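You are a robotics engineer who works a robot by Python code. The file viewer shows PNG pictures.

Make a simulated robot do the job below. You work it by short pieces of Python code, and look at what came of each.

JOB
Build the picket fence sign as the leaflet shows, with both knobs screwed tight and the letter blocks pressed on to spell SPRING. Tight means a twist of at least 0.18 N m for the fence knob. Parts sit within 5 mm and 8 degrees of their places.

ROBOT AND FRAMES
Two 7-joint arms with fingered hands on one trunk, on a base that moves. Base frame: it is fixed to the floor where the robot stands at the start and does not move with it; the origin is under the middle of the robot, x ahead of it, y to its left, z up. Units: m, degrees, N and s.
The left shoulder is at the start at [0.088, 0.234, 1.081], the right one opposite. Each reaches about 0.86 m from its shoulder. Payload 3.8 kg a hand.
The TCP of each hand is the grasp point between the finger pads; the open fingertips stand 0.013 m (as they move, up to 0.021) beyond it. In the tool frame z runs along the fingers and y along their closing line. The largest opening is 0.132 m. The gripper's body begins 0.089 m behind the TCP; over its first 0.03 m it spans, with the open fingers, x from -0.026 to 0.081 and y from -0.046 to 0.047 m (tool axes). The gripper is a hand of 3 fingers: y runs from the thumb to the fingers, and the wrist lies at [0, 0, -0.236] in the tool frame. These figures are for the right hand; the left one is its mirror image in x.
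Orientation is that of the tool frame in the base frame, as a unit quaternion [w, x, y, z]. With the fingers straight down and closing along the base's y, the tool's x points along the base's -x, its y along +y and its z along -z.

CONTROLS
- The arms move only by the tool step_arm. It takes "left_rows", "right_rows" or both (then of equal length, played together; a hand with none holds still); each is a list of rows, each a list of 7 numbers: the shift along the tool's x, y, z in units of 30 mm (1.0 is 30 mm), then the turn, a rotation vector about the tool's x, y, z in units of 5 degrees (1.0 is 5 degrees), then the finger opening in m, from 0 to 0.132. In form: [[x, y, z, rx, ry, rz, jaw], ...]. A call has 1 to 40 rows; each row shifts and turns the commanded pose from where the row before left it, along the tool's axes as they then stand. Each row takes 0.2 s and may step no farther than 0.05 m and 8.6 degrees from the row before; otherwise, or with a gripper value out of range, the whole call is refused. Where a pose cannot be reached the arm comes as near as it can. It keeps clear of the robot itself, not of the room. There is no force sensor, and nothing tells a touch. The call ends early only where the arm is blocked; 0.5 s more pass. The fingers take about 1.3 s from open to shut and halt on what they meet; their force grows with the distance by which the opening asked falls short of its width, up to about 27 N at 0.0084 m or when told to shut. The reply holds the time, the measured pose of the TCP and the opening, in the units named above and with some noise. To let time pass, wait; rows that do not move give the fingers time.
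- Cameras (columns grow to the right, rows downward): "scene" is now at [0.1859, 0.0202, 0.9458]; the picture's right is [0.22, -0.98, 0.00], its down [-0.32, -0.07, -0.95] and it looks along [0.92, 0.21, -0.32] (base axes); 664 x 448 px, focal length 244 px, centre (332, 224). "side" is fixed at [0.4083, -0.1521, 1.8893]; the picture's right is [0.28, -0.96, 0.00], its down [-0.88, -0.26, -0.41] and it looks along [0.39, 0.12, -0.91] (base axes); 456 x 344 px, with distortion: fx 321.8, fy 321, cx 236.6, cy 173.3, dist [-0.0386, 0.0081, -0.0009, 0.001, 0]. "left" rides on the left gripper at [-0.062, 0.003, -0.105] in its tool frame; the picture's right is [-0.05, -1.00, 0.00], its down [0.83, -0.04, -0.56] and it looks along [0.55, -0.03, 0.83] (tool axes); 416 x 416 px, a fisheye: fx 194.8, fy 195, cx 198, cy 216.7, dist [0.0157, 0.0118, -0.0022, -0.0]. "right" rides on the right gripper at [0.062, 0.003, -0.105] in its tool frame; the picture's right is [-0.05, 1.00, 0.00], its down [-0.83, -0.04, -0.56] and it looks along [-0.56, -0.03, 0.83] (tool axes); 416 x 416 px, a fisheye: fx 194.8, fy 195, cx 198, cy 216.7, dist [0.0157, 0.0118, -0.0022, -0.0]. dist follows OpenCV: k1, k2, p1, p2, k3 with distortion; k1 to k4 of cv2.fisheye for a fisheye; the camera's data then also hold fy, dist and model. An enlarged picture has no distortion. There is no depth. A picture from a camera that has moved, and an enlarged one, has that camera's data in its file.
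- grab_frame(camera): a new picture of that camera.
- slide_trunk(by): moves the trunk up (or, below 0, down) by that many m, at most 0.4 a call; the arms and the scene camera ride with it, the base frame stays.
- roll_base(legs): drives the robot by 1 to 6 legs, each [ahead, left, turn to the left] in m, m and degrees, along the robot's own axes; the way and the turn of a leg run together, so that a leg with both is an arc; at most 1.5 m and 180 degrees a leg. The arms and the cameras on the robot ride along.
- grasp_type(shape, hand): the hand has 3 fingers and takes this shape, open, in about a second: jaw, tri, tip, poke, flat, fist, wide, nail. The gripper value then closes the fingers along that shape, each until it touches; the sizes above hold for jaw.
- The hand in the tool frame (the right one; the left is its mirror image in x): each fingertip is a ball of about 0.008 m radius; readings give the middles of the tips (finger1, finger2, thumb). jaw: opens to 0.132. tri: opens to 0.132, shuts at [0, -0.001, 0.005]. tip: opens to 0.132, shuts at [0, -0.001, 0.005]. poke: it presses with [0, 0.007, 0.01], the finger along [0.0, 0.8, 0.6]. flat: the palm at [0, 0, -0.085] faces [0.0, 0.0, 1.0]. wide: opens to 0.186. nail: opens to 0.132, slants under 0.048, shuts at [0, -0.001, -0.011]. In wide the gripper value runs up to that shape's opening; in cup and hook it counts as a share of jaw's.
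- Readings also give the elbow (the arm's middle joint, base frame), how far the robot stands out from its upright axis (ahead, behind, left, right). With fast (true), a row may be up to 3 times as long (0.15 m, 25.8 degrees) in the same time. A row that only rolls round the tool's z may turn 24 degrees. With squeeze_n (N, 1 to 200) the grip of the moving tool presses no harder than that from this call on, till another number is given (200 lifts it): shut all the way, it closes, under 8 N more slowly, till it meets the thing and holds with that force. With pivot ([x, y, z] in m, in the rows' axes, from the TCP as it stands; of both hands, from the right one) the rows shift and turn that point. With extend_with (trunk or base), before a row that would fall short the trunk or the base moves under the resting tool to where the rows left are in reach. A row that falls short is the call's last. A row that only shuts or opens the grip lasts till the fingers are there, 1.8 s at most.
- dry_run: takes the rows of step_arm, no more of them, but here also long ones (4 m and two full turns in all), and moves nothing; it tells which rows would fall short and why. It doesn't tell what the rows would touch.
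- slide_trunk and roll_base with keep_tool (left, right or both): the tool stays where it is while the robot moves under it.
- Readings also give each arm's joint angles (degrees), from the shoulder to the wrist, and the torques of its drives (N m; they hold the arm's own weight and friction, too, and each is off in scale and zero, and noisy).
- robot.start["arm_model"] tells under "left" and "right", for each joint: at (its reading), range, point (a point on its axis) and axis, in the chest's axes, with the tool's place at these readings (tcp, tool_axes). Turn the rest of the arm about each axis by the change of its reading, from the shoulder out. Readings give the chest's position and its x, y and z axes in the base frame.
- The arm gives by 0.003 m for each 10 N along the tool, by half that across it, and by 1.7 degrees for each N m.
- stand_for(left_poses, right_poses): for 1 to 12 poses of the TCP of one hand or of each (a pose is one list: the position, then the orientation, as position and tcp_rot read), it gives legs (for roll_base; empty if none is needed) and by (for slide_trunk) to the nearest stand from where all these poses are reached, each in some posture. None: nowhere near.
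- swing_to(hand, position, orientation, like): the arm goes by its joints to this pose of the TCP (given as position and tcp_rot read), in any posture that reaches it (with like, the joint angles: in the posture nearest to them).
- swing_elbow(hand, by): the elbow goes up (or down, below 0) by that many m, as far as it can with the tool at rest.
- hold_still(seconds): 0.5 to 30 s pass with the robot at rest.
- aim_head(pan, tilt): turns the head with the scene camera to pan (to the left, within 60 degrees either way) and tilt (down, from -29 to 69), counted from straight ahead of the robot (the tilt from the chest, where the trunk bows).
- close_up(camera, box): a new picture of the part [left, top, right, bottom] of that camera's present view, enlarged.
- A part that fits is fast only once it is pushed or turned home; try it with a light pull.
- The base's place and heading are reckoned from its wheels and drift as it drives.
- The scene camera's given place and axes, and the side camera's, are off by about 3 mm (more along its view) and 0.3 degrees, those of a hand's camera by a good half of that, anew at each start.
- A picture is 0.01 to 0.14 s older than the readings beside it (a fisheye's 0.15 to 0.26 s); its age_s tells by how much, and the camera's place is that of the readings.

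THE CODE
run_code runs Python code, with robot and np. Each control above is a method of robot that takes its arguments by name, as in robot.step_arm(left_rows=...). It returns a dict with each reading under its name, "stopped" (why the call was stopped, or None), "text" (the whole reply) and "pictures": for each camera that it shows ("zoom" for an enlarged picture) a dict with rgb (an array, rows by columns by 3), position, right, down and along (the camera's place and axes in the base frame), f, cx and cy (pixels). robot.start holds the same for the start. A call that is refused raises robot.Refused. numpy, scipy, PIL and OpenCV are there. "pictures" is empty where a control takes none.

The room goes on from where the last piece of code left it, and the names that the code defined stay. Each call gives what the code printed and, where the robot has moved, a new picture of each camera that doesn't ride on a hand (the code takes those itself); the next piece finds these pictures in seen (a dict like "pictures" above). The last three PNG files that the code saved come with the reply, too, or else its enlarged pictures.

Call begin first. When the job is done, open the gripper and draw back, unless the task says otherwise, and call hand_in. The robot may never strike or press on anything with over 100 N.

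Request:
begin()

```text
The code runs in /workdir/runs/start0.
clock: 0.0
left_position: [0.4946, 0.3541, 1.0628]
left_tcp_rot: [-0.001, -0.001, 1.0, 0.0]
left_gripper_width: 0.132
left_shape: jaw
left_fingertips: [[-0.012, 0.0746, 0.0048], [0.0126, 0.0738, 0.0055], [0.0, -0.0746, 0.0041]]
left_joint angles: [114.1, 86.0, -54.7, 91.1, -75.2, 115.2, -52.9]
left_joint torques: [11.83, 4.74, 5.05, -1.2, 0.0, 0.03, -0.11]
left_elbow: [0.2662, 0.4927, 1.1669]
right_position: [0.4151, -0.1428, 1.016]
right_tcp_rot: [-0.001, 0.0, 1.0, -0.001]
right_gripper_width: 0.1319
right_shape: jaw
right_fingertips: [[0.0125, 0.074, 0.0049], [-0.0118, 0.0738, 0.0053], [0.0001, -0.075, 0.0043]]
right_joint angles: [108.5, 60.8, -42.2, 115.6, 108.0, -115.2, -5.6]
right_joint torques: [13.67, 4.01, 4.96, -1.83, -0.01, -0.05, 0.1]
right_elbow: [0.3615, -0.4058, 1.1184]
trunk travel left (down, up): [-0.375, 0.107]
robot x, y, heading: [0.0034, 0.0009, -0.1]
stands out: [0.582, 0.28, 0.559, 0.477]
chest position: [0.0402, 0.0009, 1.0733]
chest axes: [[0.8929, 0.0, -0.4503], [0.0, 1.0, 0.0], [0.4503, 0.0, 0.8929]]
head pan, tilt: [12.5, 18.9]
at 0 s; pictures: scene, side
```

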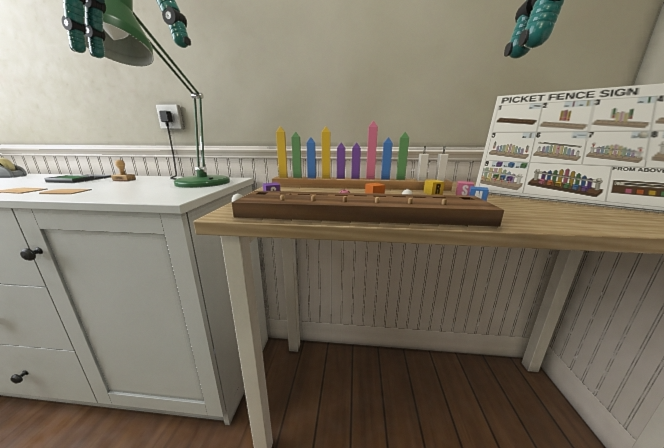

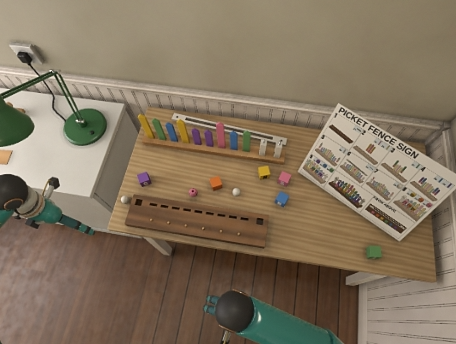

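```python
from PIL import Image
import json
print(robot.start.keys())
def save(p,name,scale=1):
    im=Image.fromarray(p['rgb'])
    if scale!=1: im=im.resize((int(im.width*scale),int(im.height*scale)),Image.LANCZOS)
    im.save(name)
r=robot.close_up(camera='side',box=[295,100,456,245]); save(r['pictures']['zoom'],'a.png'); print(r['text']); print(r['pictures']['zoom']['rgb'].shape)
r=robot.close_up(camera='scene',box=[478,78,664,215]); save(r['pictures']['zoom'],'b.png')
r=robot.close_up(camera='side',box=[110,105,300,255]); save(r['pictures']['zoom'],'c.png')
```

```text
dict_keys(['stopped', 'text', 'clock', 'left_position', 'left_tcp_rot', 'left_gripper_width', 'left_shape', 'left_fingertips', 'left_joint angles', 'left_joint torques', 'left_elbow', 'right_position', 'right_tcp_rot', 'right_gripper_width', 'right_shape', 'right_fingertips', 'right_joint angles', 'right_joint torques', 'right_elbow', 'trunk travel left (down, up)', 'robot x, y, heading', 'stands out', 'chest position', 'chest axes', 'head pan, tilt', 'pictures', 'arm_model'])
2.35 times; it has an f, cx and cy of its own
(347, 456, 3)
at 0 s; pictures: a.png, b.png, c.png
```

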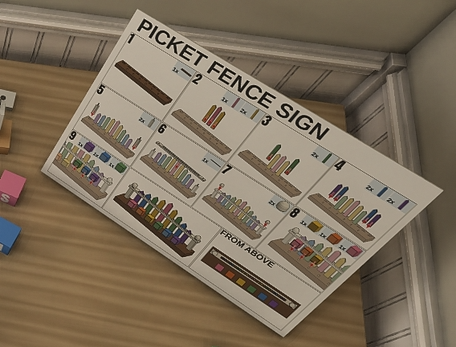

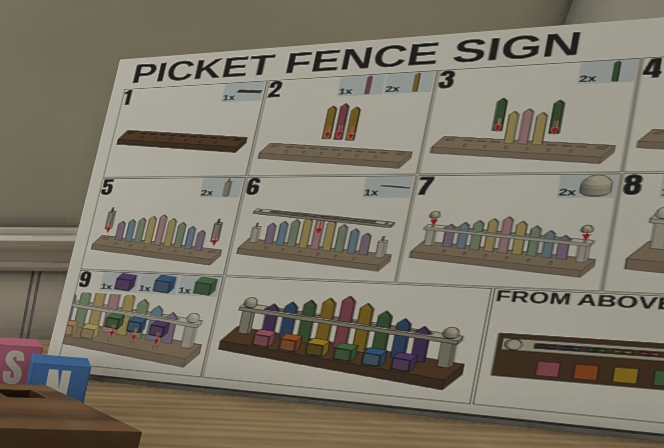

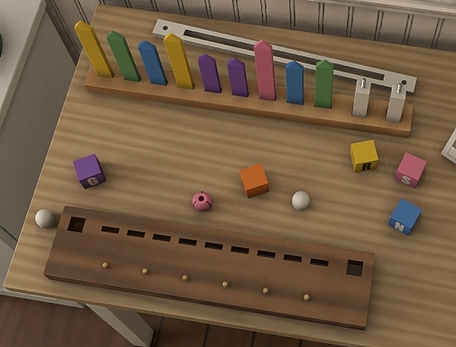

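```python
r=robot.aim_head(pan=-22,tilt=10)
print(r['text'])
for k,p in r['pictures'].items(): print(k,{a:b for a,b in p.items() if a!='rgb'})
r=robot.grab_frame(camera='scene'); save(r['pictures']['scene'],'a.png',2)
```

```text
clock: 1.4
left_position: [0.4946, 0.3541, 1.0628]
left_tcp_rot: [-0.001, -0.001, 1.0, 0.0]
left_gripper_width: 0.132
left_shape: jaw
left_fingertips: [[-0.012, 0.0746, 0.0048], [0.0126, 0.0738, 0.0055], [0.0, -0.0746, 0.0041]]
left_joint angles: [114.1, 86.0, -54.7, 91.1, -75.2, 115.2, -52.9]
left_joint torques: [11.05, 4.81, 4.93, -1.22, -0.04, 0.04, -0.04]
left_elbow: [0.2662, 0.4927, 1.1669]
right_position: [0.4151, -0.1428, 1.016]
right_tcp_rot: [-0.001, 0.0, 1.0, -0.001]
right_gripper_width: 0.1319
right_shape: jaw
right_fingertips: [[0.0125, 0.074, 0.0049], [-0.0118, 0.0738, 0.0053], [0.0001, -0.075, 0.0043]]
right_joint angles: [108.5, 60.8, -42.2, 115.6, 108.0, -115.2, -5.6]
right_joint torques: [13.54, 3.8, 5.32, -1.87, -0.03, -0.07, 0.05]
right_elbow: [0.3615, -0.4058, 1.1184]
trunk travel left (down, up): [-0.375, 0.107]
robot x, y, heading: [0.0034, 0.0009, -0.1]
stands out: [0.582, 0.28, 0.559, 0.477]
chest position: [0.0402, 0.0009, 1.0733]
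chest axes: [[0.8929, 0.0, -0.4503], [0.0, 1.0, 0.0], [0.4503, 0.0, 0.8929]]
head pan, tilt: [-22.0, 10.0]
at 1 s; pictures: scene, side, a.png
```

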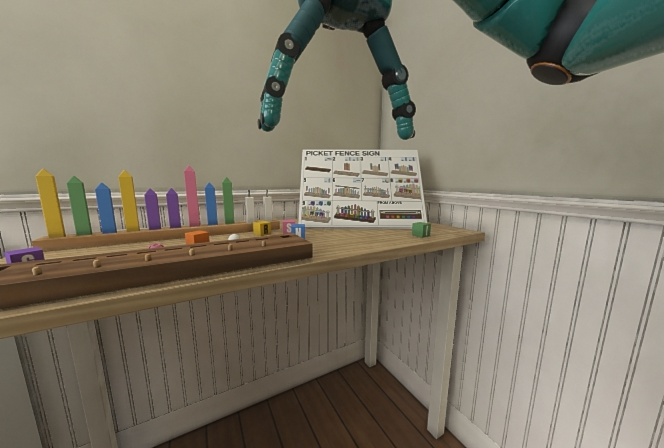

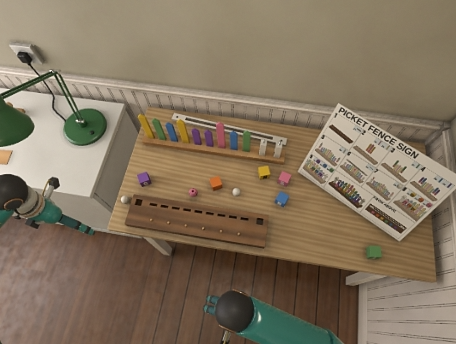

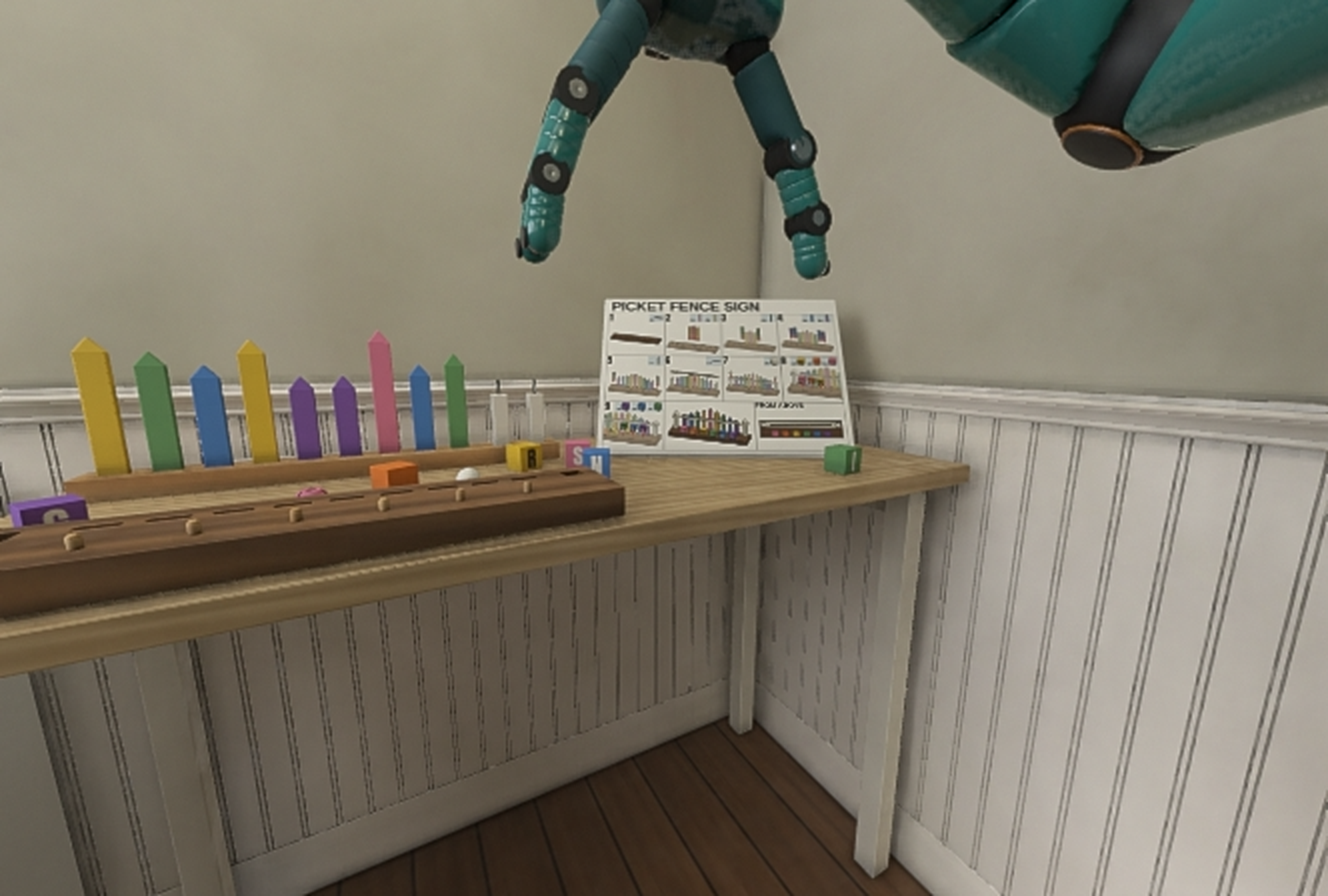

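```python
r=robot.close_up(camera='scene',box=[298,145,432,232]); save(r['pictures']['zoom'],'a.png',2); print(r['text'])
r=robot.close_up(camera='side',box=[295,120,375,200]); save(r['pictures']['zoom'],'b.png',2); print(r['text'])
r=robot.close_up(camera='side',box=[360,150,456,245]); save(r['pictures']['zoom'],'c.png',2); print(r['text'])
for k,p in seen.items(): print(k,{a:b for a,b in p.items() if a!='rgb'})
```

```text
4.96 times; it has an f, cx and cy of its own
4.30 times; it has an f, cx and cy of its own
3.58 times; it has an f, cx and cy of its own
scene {'position': array([ 0.181 , -0.0348,  0.9602]), 'right': array([-0.3748, -0.9271,  0.    ]), 'down': array([-0.1615,  0.0653, -0.9847]), 'along': array([ 0.9129, -0.3691, -0.1742]), 'f': 244.4, 'cx': 332.0, 'cy': 224.0, 'age_s': 0.11}
side {'position': array([ 0.4083, -0.1521,  1.8893]), 'right': array([ 0.2813, -0.9596,  0.    ]), 'down': array([-0.875 , -0.2565, -0.4107]), 'along': array([ 0.3941,  0.1155, -0.9118]), 'f': 321.8, 'cx': 236.6, 'cy': 173.3, 'fy': 321.0, 'dist': array([-0.0386,  0.0081, -0.0009,  0.001 ,  0.    ]), 'model': 'radial', 'age_s': 0.107}
at 1 s; pictures: a.png, b.png, c.png
```

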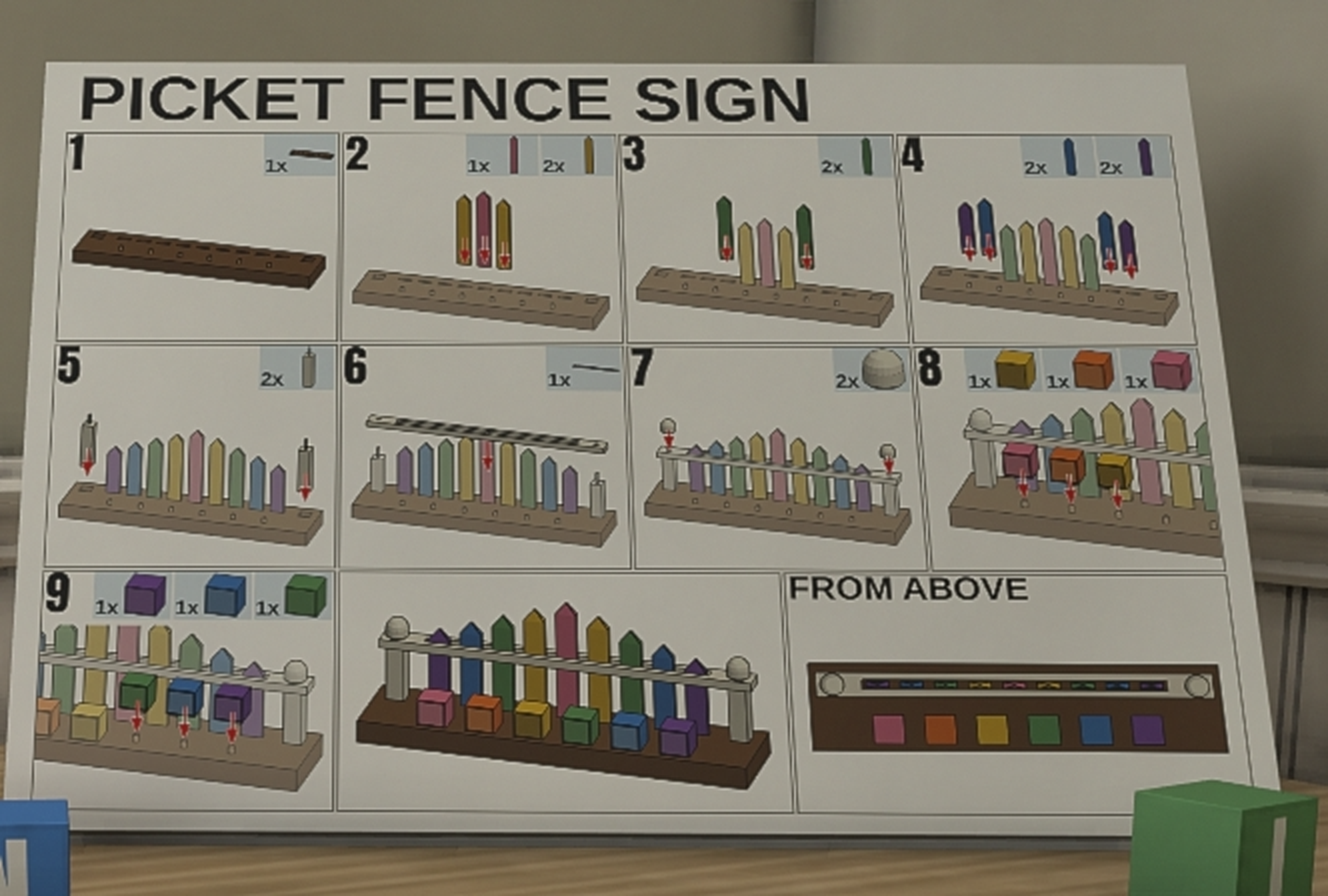

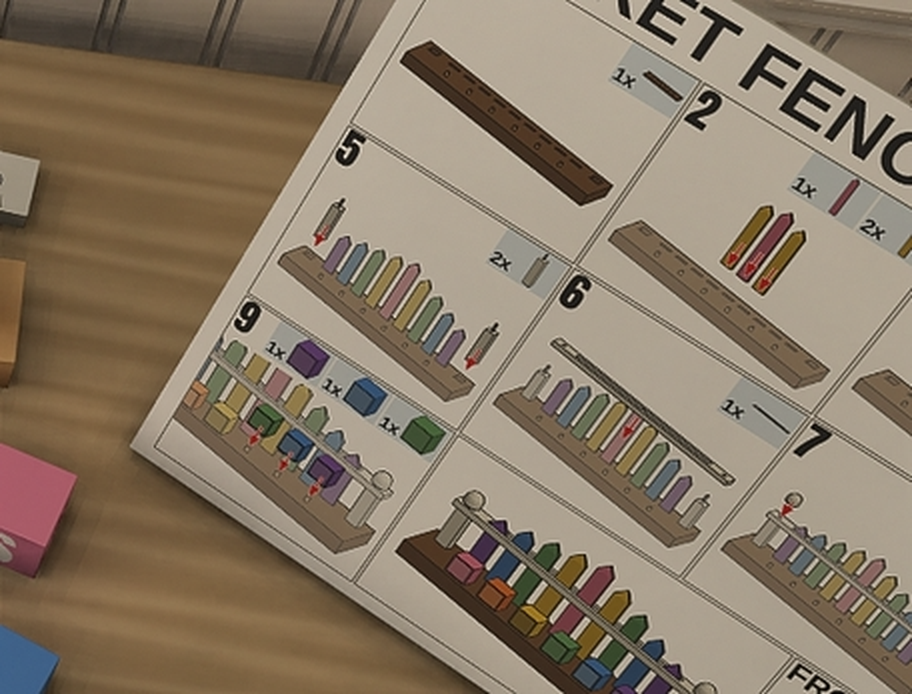

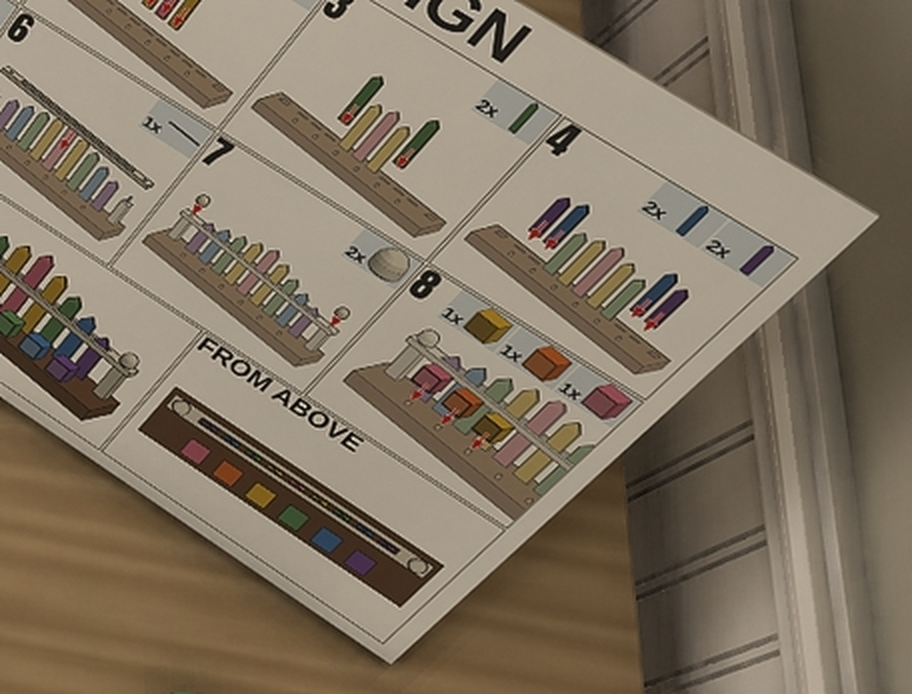

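```python
import cv2, time
from scipy.spatial.transform import Rotation as Rot
Z={}
def zoom(cam,box,name,fn=None,scale=2):
    r=robot.close_up(camera=cam,box=box); p=r['pictures']['zoom']; Z[name]=p
    if fn: save(p,fn,scale)
    return p
p=zoom('side',[112,165,208,240],'s1','a.png',2.5)
p=zoom('side',[200,160,300,255],'s2','b.png',2.5)
p=zoom('side',[130,105,295,170],'s3','c.png',3)
print({a:b for a,b in p.items() if a!='rgb'})
print(json.dumps(robot.start['arm_model'],default=lambda o:o.tolist()))
```

```text
{'position': array([ 0.4083, -0.1521,  1.8893]), 'right': array([ 0.2813, -0.9596,  0.    ]), 'down': array([-0.875 , -0.2565, -0.4107]), 'along': array([ 0.3941,  0.1155, -0.9118]), 'f': 884.6, 'cx': 294.9, 'cy': 272.5, 'age_s': 0.107}
{"left": {"at": [114.06, 86.04, -54.74, 91.12, -75.17, 115.16, -52.94], "range": [[-66.0, 170.0], [-23.0, 147.0], [-147.0, 147.0], [2.0, 144.0], [-164.0, 164.0], [-115.0, 115.0], [-172.0, 172.0]], "point": [[0.02, 0.1739, 0.0], [0.0386, 0.2344, 0.0274], [0.0705, 0.3164, 0.0677], [0.1584, 0.492, 0.1827], [0.2116, 0.4649, 0.2625], [0.3034, 0.3545, 0.4052], [0.3281, 0.3545, 0.3561]], "axis": [[0.0, -0.9553, -0.2955], [-0.4078, -0.2698, 0.8723], [-0.3294, -0.8476, -0.4161], [0.8246, -0.0435, -0.564], [-0.4534, 0.5454, -0.705], [0.5381, 0.798, 0.2713], [-0.4504, 0.0001, 0.8929]], "slides": [false, false, false, false, false, false, false], "tcp": [0.4098, 0.3545, 0.1942], "tool_axes": [[-0.8929, -0.0001, -0.4504], [-0.0001, 1.0, -0.0001], [0.4504, -0.0001, -0.8929]]}, "right": {"at": [108.53, 60.76, -42.2, 115.56, 107.97, -115.17, -5.58], "range": [[-66.0, 170.0], [-23.0, 147.0], [-147.0, 147.0], [2.0, 144.0], [-164.0, 164.0], [-115.0, 115.0], [-172.0, 172.0]], "point": [[0.02, -0.1739, 0.0], [0.0393, -0.235, 0.0257], [0.1058, -0.2921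, 0.0667], [0.2669, -0.4041, 0.182], [0.277, -0.325, 0.2418], [0.2542, -0.1427, 0.3267], [0.279, -0.1427, 0.2776]], "axis": [[0.0, -0.9553, 0.2955], [0.3178, -0.2802, -0.9058], [0.687, -0.5904, 0.4236], [-0.6976, -0.3726, 0.612], [-0.1129, 0.9007, 0.4196], [0.8883, -0.0978, 0.4488], [0.451, 0.0002, -0.8925]], "slides": [false, false, false, false, false, false, false], "tcp": [0.3608, -0.1427, 0.1158], "tool_axes": [[-0.8925, 0.0005, -0.451], [0.0003, 1.0, 0.0004], [0.451, 0.0002, -0.8925]]}}
at 1 s; pictures: a.png, b.png, c.png
```

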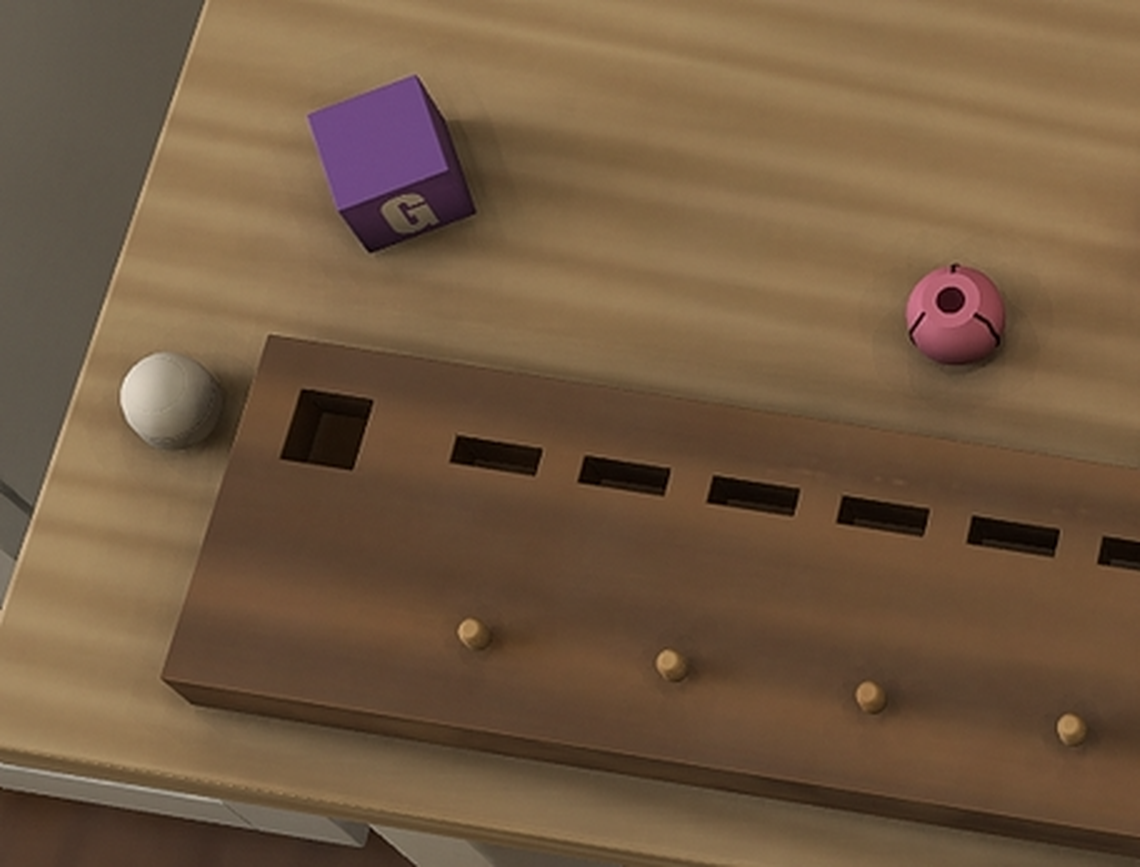

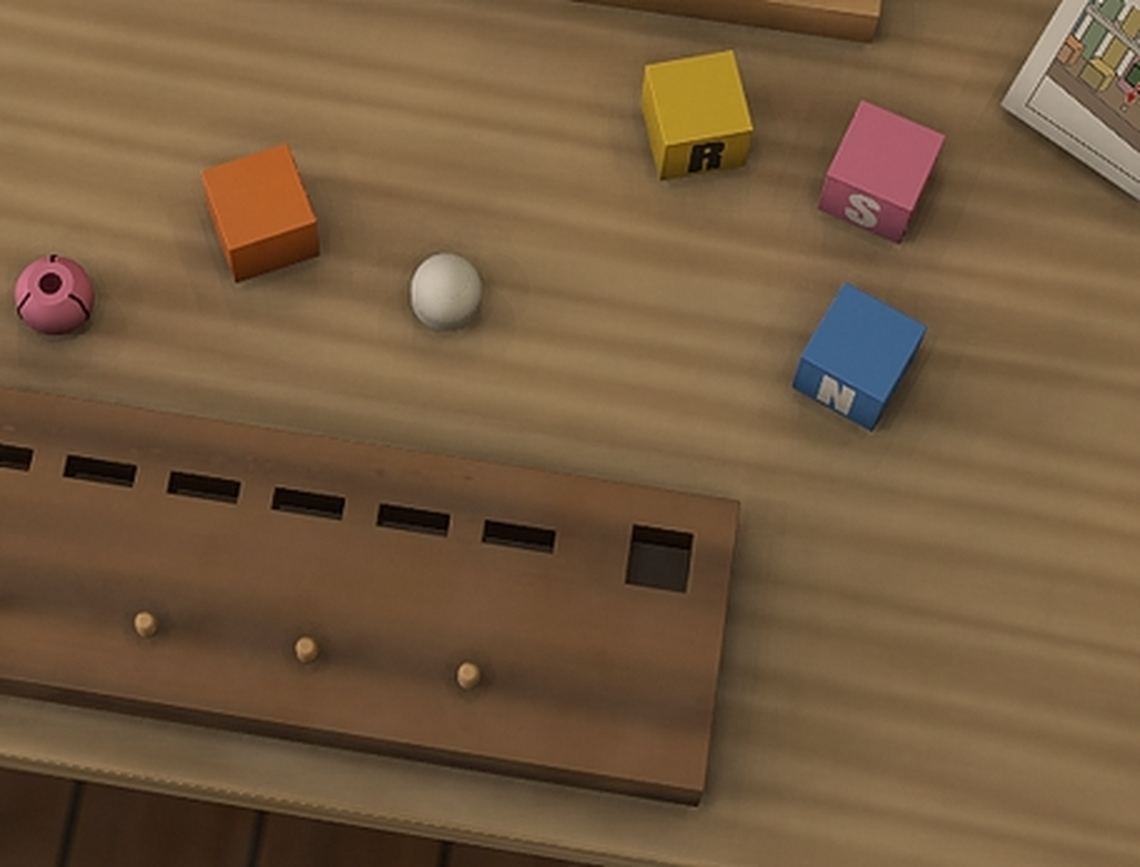

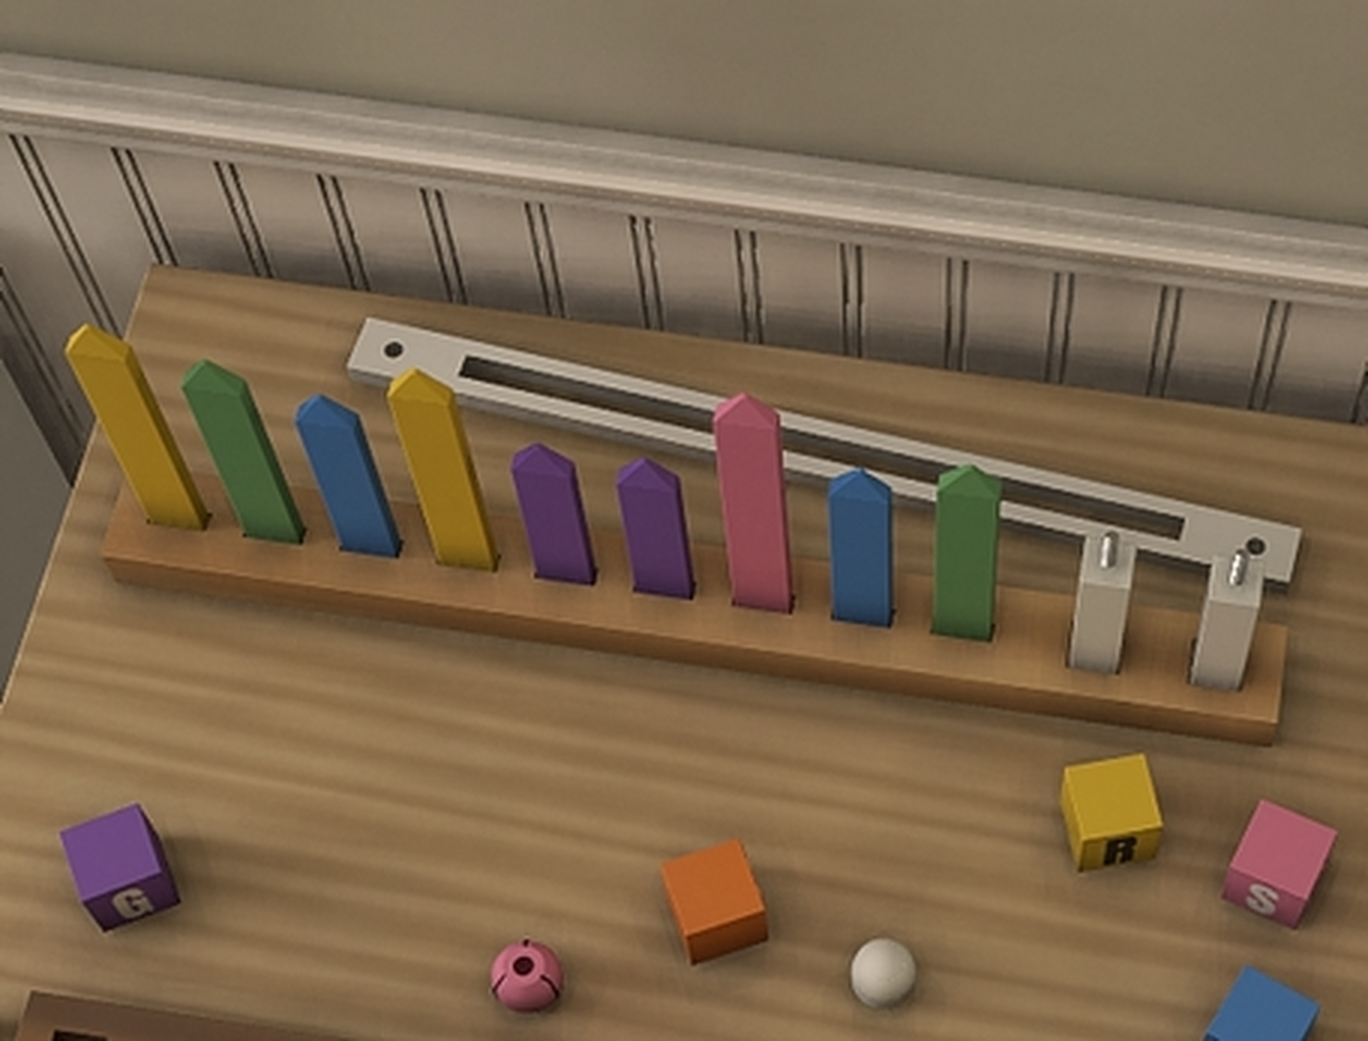

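```python
r=robot.aim_head(pan=10,tilt=12)
r=robot.grab_frame(camera='scene'); Z['sc0']=r['pictures']['scene']
p=zoom('scene',[215,140,365,270],'h1','a.png',2)
p=zoom('scene',[350,140,510,270],'h2','b.png',2)
```

```text
at 3 s; pictures: scene, side, a.png, b.png
```

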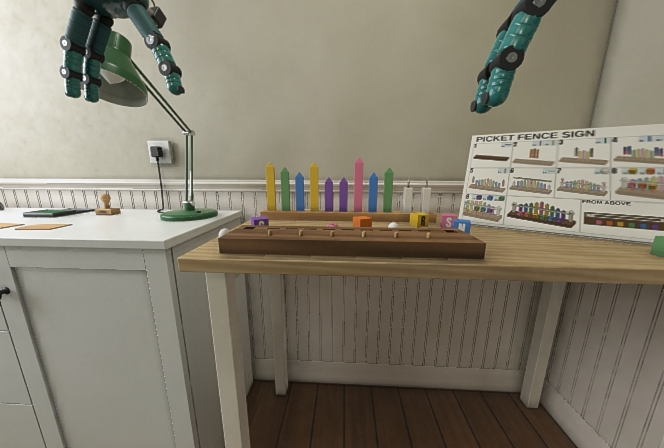

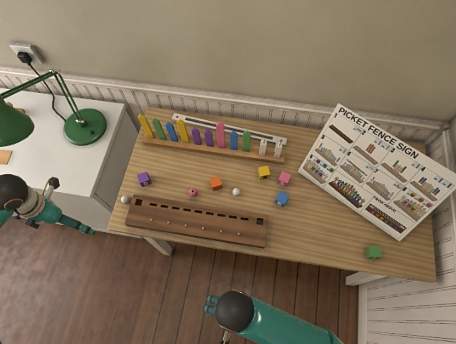

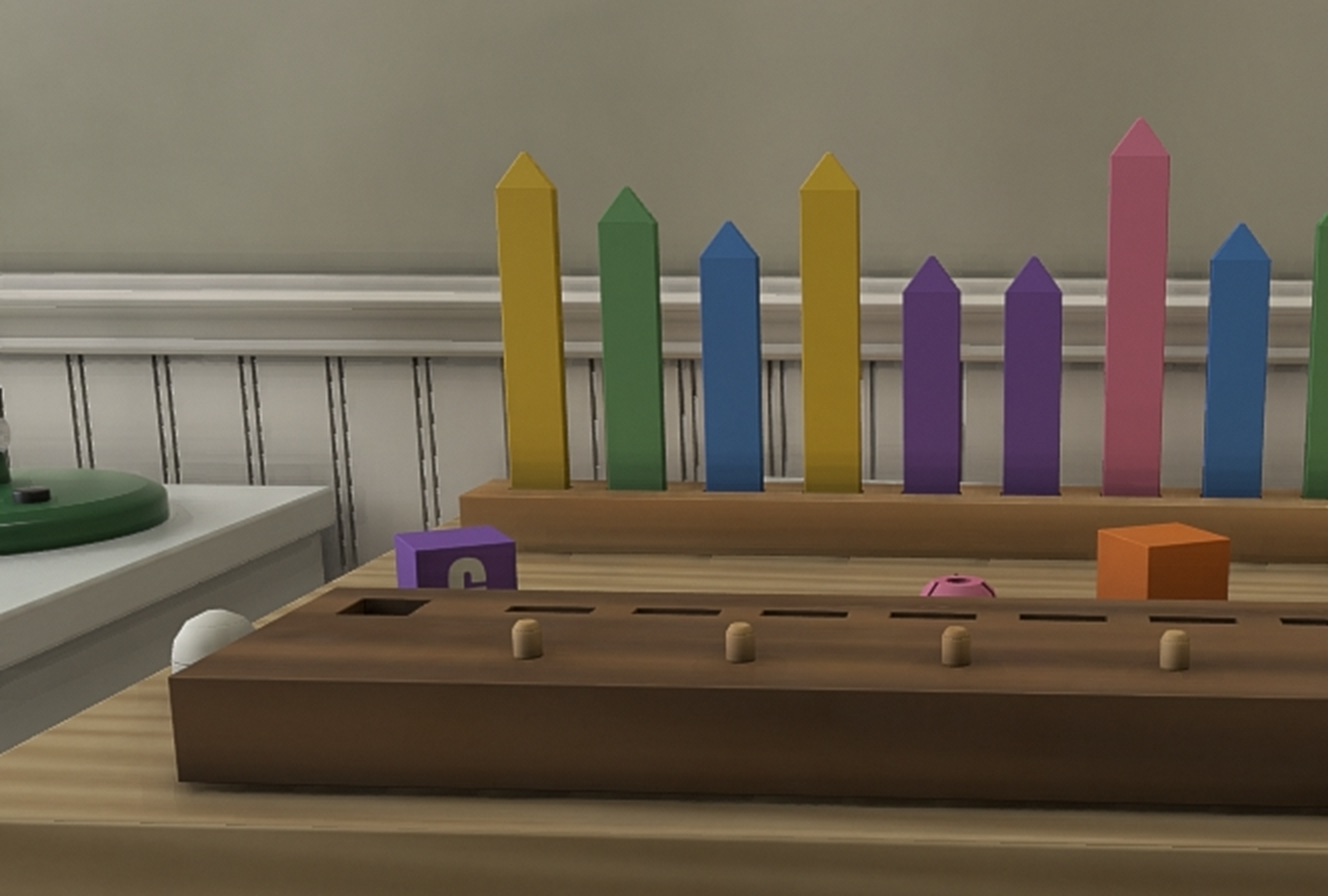

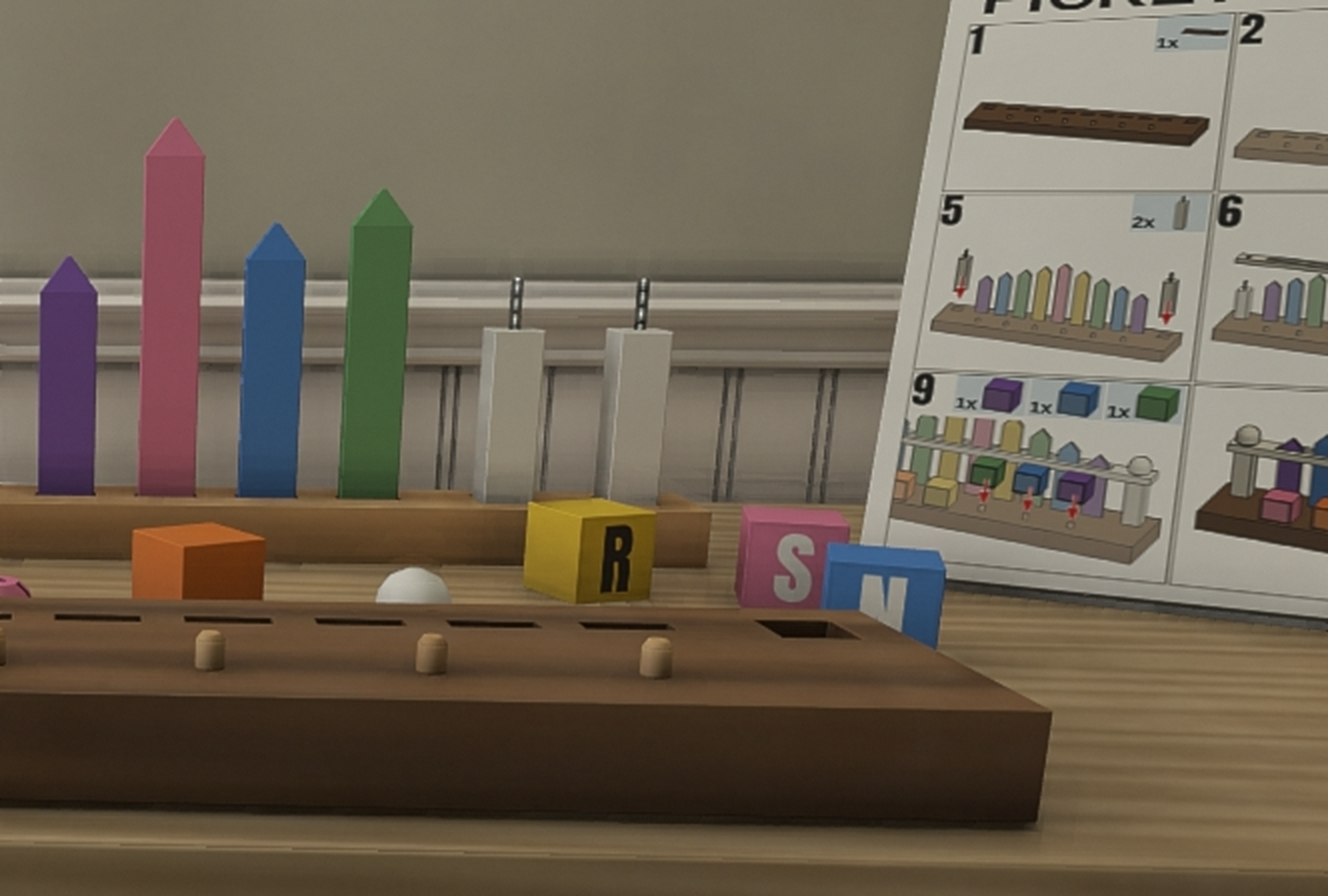

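```python
def ray(p,u,v):
    fx=p['f']; fy=p.get('fy',fx)
    x=(u-p['cx'])/fx; y=(v-p['cy'])/fy
    m=p.get('model')
    if m=='radial':
        K=np.eye(3); q=cv2.undistortPoints(np.array([[[x,y]]],float),K,np.array(p['dist'],float))[0,0]; x,y=q
        d=np.array([x,y,1.])
    elif m is not None:
        k=p['dist']; td=np.hypot(x,y); t=td
        for _ in range(20): t=td/(1+k[0]*t**2+k[1]*t**4+k[2]*t**6+k[3]*t**8)
        s=np.sin(t)/td if td>1e-9 else 1
        d=np.array([x*s,y*s,np.cos(t)])
    else: d=np.array([x,y,1.])
    w=d[0]*np.array(p['right'])+d[1]*np.array(p['down'])+d[2]*np.array(p['along'])
    return np.array(p['position'],float), w/np.linalg.norm(w)
def proj(p,X):
    X=np.atleast_2d(np.array(X,float))-np.array(p['position'])
    c=np.stack([X@np.array(p['right']),X@np.array(p['down']),X@np.array(p['along'])],1)
    fx=p['f']; fy=p.get('fy',fx); m=p.get('model')
    if m=='radial':
        x=c[:,0]/c[:,2]; y=c[:,1]/c[:,2]; k=p['dist']; r2=x*x+y*y
        rad=1+k[0]*r2+k[1]*r2**2+k[4]*r2**3
        x,y=x*rad+2*k[2]*x*y+k[3]*(r2+2*x*x), y*rad+k[2]*(r2+2*y*y)+2*k[3]*x*y
    elif m is not None:
        k=p['dist']; rr=np.hypot(c[:,0],c[:,1]); t=np.arctan2(rr,c[:,2]); td=t*(1+k[0]*t**2+k[1]*t**4+k[2]*t**6+k[3]*t**8)
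        x=c[:,0]/np.maximum(rr,1e-12)*td; y=c[:,1]/np.maximum(rr,1e-12)*td
    else: x=c[:,0]/c[:,2]; y=c[:,1]/c[:,2]
    return np.stack([x*fx+p['cx'],y*fy+p['cy']],1)
def tri(obs):
    A=np.zeros((3,3)); b=np.zeros(3); rs=[]
    for p,u,v in obs:
        o,d=ray(p,u,v); M=np.eye(3)-np.outer(d,d); A+=M; b+=M@o; rs.append((o,M))
    X=np.linalg.solve(A,b)
    return X,[round(float(np.linalg.norm(M@(X-o))),4) for o,M in rs]
def onz(p,u,v,z):
    o,d=ray(p,u,v); return o+d*(z-o[2])/d[2]
np.set_printoptions(precision=4,suppress=True,linewidth=150)
S={'s1':2.5,'s2':2.5,'s3':3,'h1':2,'h2':2}
def T(name,*o):
    X,e=tri([(Z[n],u/S[n],v/S[n]) for n,u,v in o]); print(name,X,e); return X
T('FL top',('s1',162,678),('h1',169,677))
T('FL bot',('s1',190,702),('h1',179,781))
T('BL top',('s1',268,335),('h1',335,588))
T('FR top',('s2',702,792),('h2',1051,712))
T('FR bot',('s2',698,804),('h2',1037,822))
T('BR top',('s2',739,501),('h2',865,612))
T('peg1',('s1',470,630),('h1',526,621))
T('peg2',('s1',669,661),('h1',740,624))
T('peg4',('s1',1069,726),('h1',1175,631))
T('peg6',('s2',468,672),('h2',656,639))
for n,a,b in [('y1',(85,325),(524,152)),('g1',(203,361),(627,186)),('b1',(319,396),(729,221)),('y2',(414,370),(828,152)),('p1',(538,445),(932,256)),('p2',(644,460),(1034,256)),('pink',(744,394),(1141,118))]:
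    T(n,('s3',*a),('h1',*b))
for n,a,b in [('pink',(744,394),(176,117)),('b2',(860,470),(277,223)),('g2',(969,465),(385,189)),('post1',(1109,536),(517,278)),('post2',(1240,553),(643,278))]:
    T(n,('s3',*a),('h2',*b))
T('rackFLtop',('s3',103,555),('h1',460,497))
T('rackFRtop',('s3',1277,724),('h2',711,513))
T('rackFRbot',('s3',1272,744),('h2',707,567))
T('Rtop',('s2',752,128),('h2',655,512))
T('Rbot',('s2',747,164),('h2',651,597))
```

```text
FL top [0.5758 0.2936 0.8373] [0.0029, 0.0029]
FL bot [0.5762 0.2944 0.8082] [0.0026, 0.0026]
BL top [0.6834 0.3075 0.8376] [0.0029, 0.0029]
FR top [ 0.637  -0.1788  0.8343] [0.0019, 0.0019]
FR bot [ 0.6387 -0.1795  0.8044] [0.0016, 0.0016]
BR top [ 0.7452 -0.1664  0.8351] [0.0007, 0.0007]
peg1 [0.6132 0.2093 0.8472] [0.0028, 0.0028]
peg2 [0.6212 0.1504 0.8469] [0.0028, 0.0028]
peg4 [0.6364 0.0324 0.8463] [0.0025, 0.0025]
peg6 [ 0.6525 -0.0862  0.8454] [0.0022, 0.0022]
y1 [0.9182 0.3392 0.9852] [0.0019, 0.0019]
g1 [0.9239 0.2936 0.9704] [0.002, 0.002]
b1 [0.9301 0.2483 0.9551] [0.0022, 0.0022]
y2 [0.9358 0.2034 0.985 ] [0.0024, 0.0024]
p1 [0.942  0.1579 0.9398] [0.0022, 0.0022]
p2 [0.9475 0.1128 0.9399] [0.002, 0.002]
pink [0.9539 0.0675 0.9995] [0.0015, 0.0015]
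pink [0.9537 0.0674 0.9998] [0.0016, 0.0016]
b2 [0.9599 0.022  0.9544] [0.0019, 0.0019]
g2 [ 0.9658 -0.0233  0.9692] [0.0009, 0.0009]
post1 [ 0.9724 -0.0828  0.9307] [0.0013, 0.0013]
post2 [ 0.9798 -0.1371  0.9309] [0.0011, 0.0011]
rackFLtop [0.8898 0.3647 0.8328] [0.0031, 0.0031]
rackFRtop [ 0.9597 -0.1705  0.83  ] [0.0021, 0.0021]
rackFRbot [ 0.9619 -0.1713  0.8054] [0.0019, 0.0019]
Rtop [ 0.8929 -0.1331  0.8407] [0.002, 0.002]
Rbot [ 0.893  -0.1344  0.8056] [0.002, 0.002]
at 3 s; pictures: none, as the robot has not moved
```

```python
r=robot.grab_frame(camera='left'); save(r['pictures']['left'],'a.png',2); print({a:b for a,b in r['pictures']['left'].items() if a!='rgb'})
r=robot.grab_frame(camera='right'); save(r['pictures']['right'],'b.png',2)
print(r.keys())
def Rdown(yaw):
    # fingers straight down; tool y points along heading (90+yaw)
    return Rot.from_euler('z',yaw,degrees=True).as_matrix()@np.array([[-1,0,0],[0,1,0],[0,0,-1.]])
def q_of(R):
    q=Rot.from_matrix(R).as_quat(); return [float(q[3]),float(q[0]),float(q[1]),float(q[2])]
def R_of(q): return Rot.from_quat([q[1],q[2],q[3],q[0]]).as_matrix()
for yaw in (7.4+90,7.4-90):
    L=[[0.918,0.339,1.01]+q_of(Rdown(yaw)),[0.665,0.283,0.9]+q_of(Rdown(yaw)),[1.0,0.25,0.815]+q_of(Rdown(yaw))]
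    Rr=[[0.98,-0.137,0.95]+q_of(Rdown(yaw)),[0.722,-0.145,0.9]+q_of(Rdown(yaw)),[1.03,-0.1,0.815]+q_of(Rdown(yaw))]
    print(robot.stand_for(left_poses=L,right_poses=Rr)['text'])
```

```text
{'position': array([0.5559, 0.3584, 1.168 ]), 'right': array([ 0.0522, -0.9986,  0.0001]), 'down': array([-0.8308, -0.0434,  0.5547]), 'along': array([-0.554 , -0.0291, -0.832 ]), 'f': 194.8, 'cx': 198.0, 'cy': 216.7, 'fy': 195.0, 'dist': array([ 0.0157,  0.0118, -0.0022, -0.    ]), 'model': 'fisheye', 'age_s': 0.218}
dict_keys(['stopped', 'text', 'taken', 'pictures'])
legs: [[0.375, 0.075, 0.0]]
by: 0.0
legs: [[0.375, 0.075, 0.0]]
by: 0.0
at 3 s; pictures: scene, side, a.png, b.png
```

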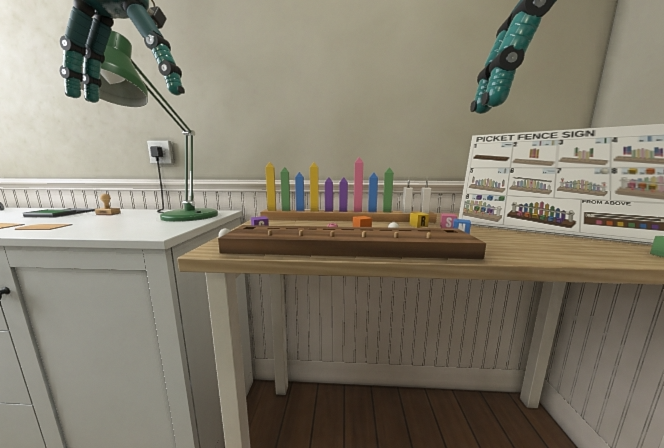

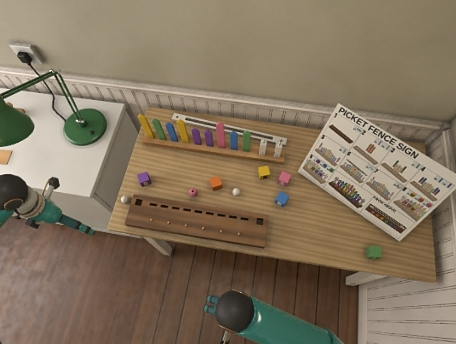

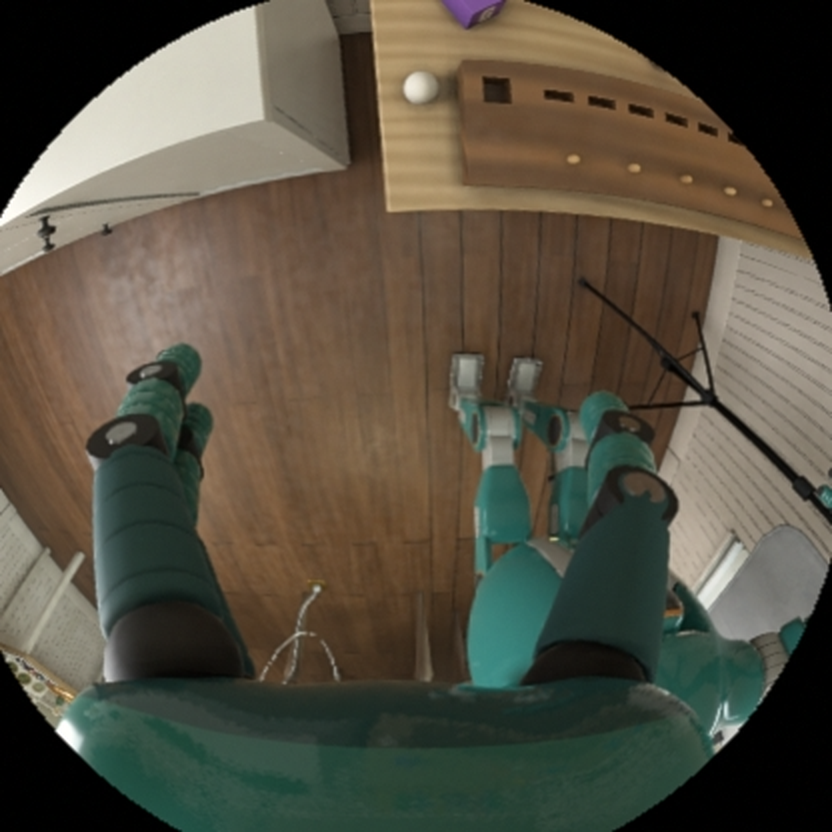

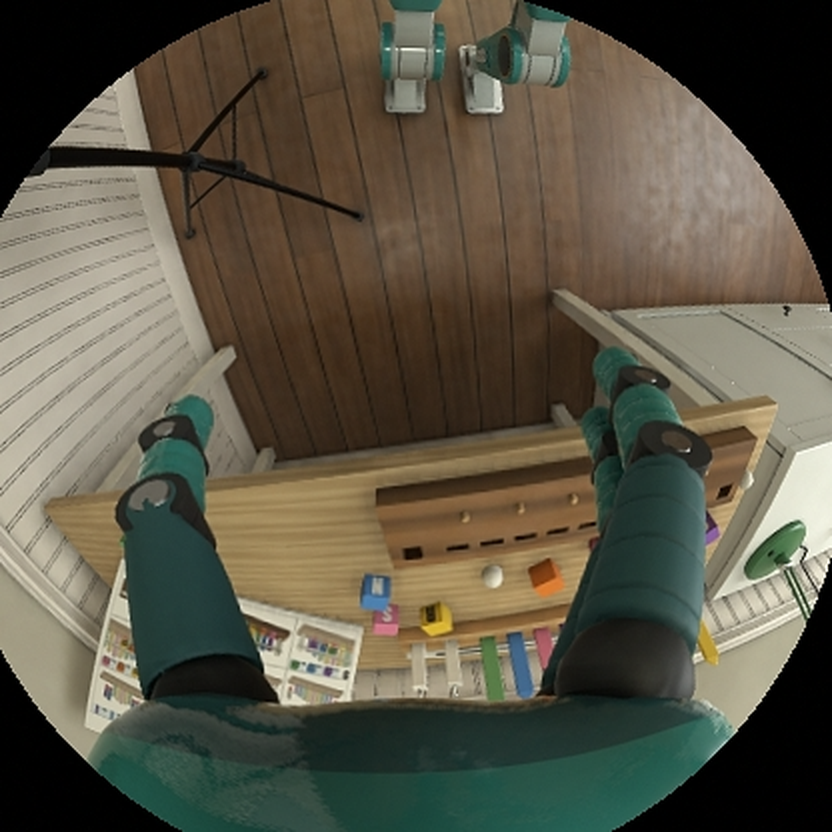

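```python
pr=r['pictures']['right']
for n,(u,v) in dict(tripod1=(360,215),tripod2=(264,72),tripod3=(190,235),legFL=(556,297),legFR=(230,355),toeR=(405,112),toeL=(484,113)).items():
    print(n,onz(pr,u/2,v/2,0.0))
print('table FL',onz(pr,778/2,403/2,0.806),'FR',onz(pr,47/2,505/2,0.806))
ST=dict(robot.start)
def upd(r):
    for k,v in r.items():
        if k not in('pictures',): ST[k]=v
    if r.get('stopped'): print('STOPPED:',r['stopped'])
    return r
def pose(h): return np.array(ST[h+'_position'],float), R_of(np.array(ST[h+'_tcp_rot'],float))
def brief(hs=('left','right')):
    for h in hs:
        p,R=pose(h); print(h,p,'z',R[:,2],'y',R[:,1],'w',ST[h+'_gripper_width'],'q',ST[h+'_joint angles'])
r=upd(robot.slide_trunk(by=0.107)); print(r['text'])
```

```text
tripod1 [ 0.3842 -0.2384  0.    ]
tripod2 [-0.0665 -0.4674  0.    ]
tripod3 [ 0.365  -0.7505  0.    ]
legFL [0.6314 0.3327 0.    ]
legFR [ 0.7682 -0.7009  0.    ]
toeR [ 0.102  -0.1022  0.    ]
toeL [0.1031 0.1062 0.    ]
table FL [0.5425 0.3544 0.806 ] FR [ 0.6724 -0.7142  0.806 ]
clock: 4.6
left_position: [0.4972, 0.3548, 1.1673]
left_tcp_rot: [-0.004, 0.0, 1.0, 0.0]
left_gripper_width: 0.132
left_shape: jaw
left_fingertips: [[-0.012, 0.0746, 0.0048], [0.0126, 0.0738, 0.0055], [0.0, -0.0746, 0.0041]]
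left_joint angles: [93.9, 69.9, -54.0, 75.2, -83.8, 115.3, -60.8]
left_joint torques: [14.22, 6.41, 4.84, -0.91, -0.01, 0.13, -0.05]
left_elbow: [0.2474, 0.4596, 1.2756]
right_position: [0.4153, -0.1428, 1.1197]
right_tcp_rot: [-0.002, 0.0, 1.0, 0.0]
right_gripper_width: 0.1319
right_shape: jaw
right_fingertips: [[0.0125, 0.074, 0.0049], [-0.0118, 0.0738, 0.0053], [0.0001, -0.075, 0.0043]]
right_joint angles: [88.8, 51.3, -44.9, 102.7, 99.4, -115.1, -17.4]
right_joint torques: [14.92, 5.07, 5.43, -0.66, 0.08, -0.11, 0.06]
right_elbow: [0.3109, -0.3859, 1.2263]
trunk travel left (down, up): [-0.482, 0.0]
robot x, y, heading: [0.0034, 0.0009, -0.1]
stands out: [0.584, 0.28, 0.526, 0.462]
chest position: [-0.0171, 0.0007, 1.1837]
chest axes: [[0.9927, 0.0, -0.1206], [0.0, 1.0, 0.0], [0.1206, 0.0, 0.9927]]
head pan, tilt: [10.1, 12.1]
at 5 s; pictures: scene, side
```

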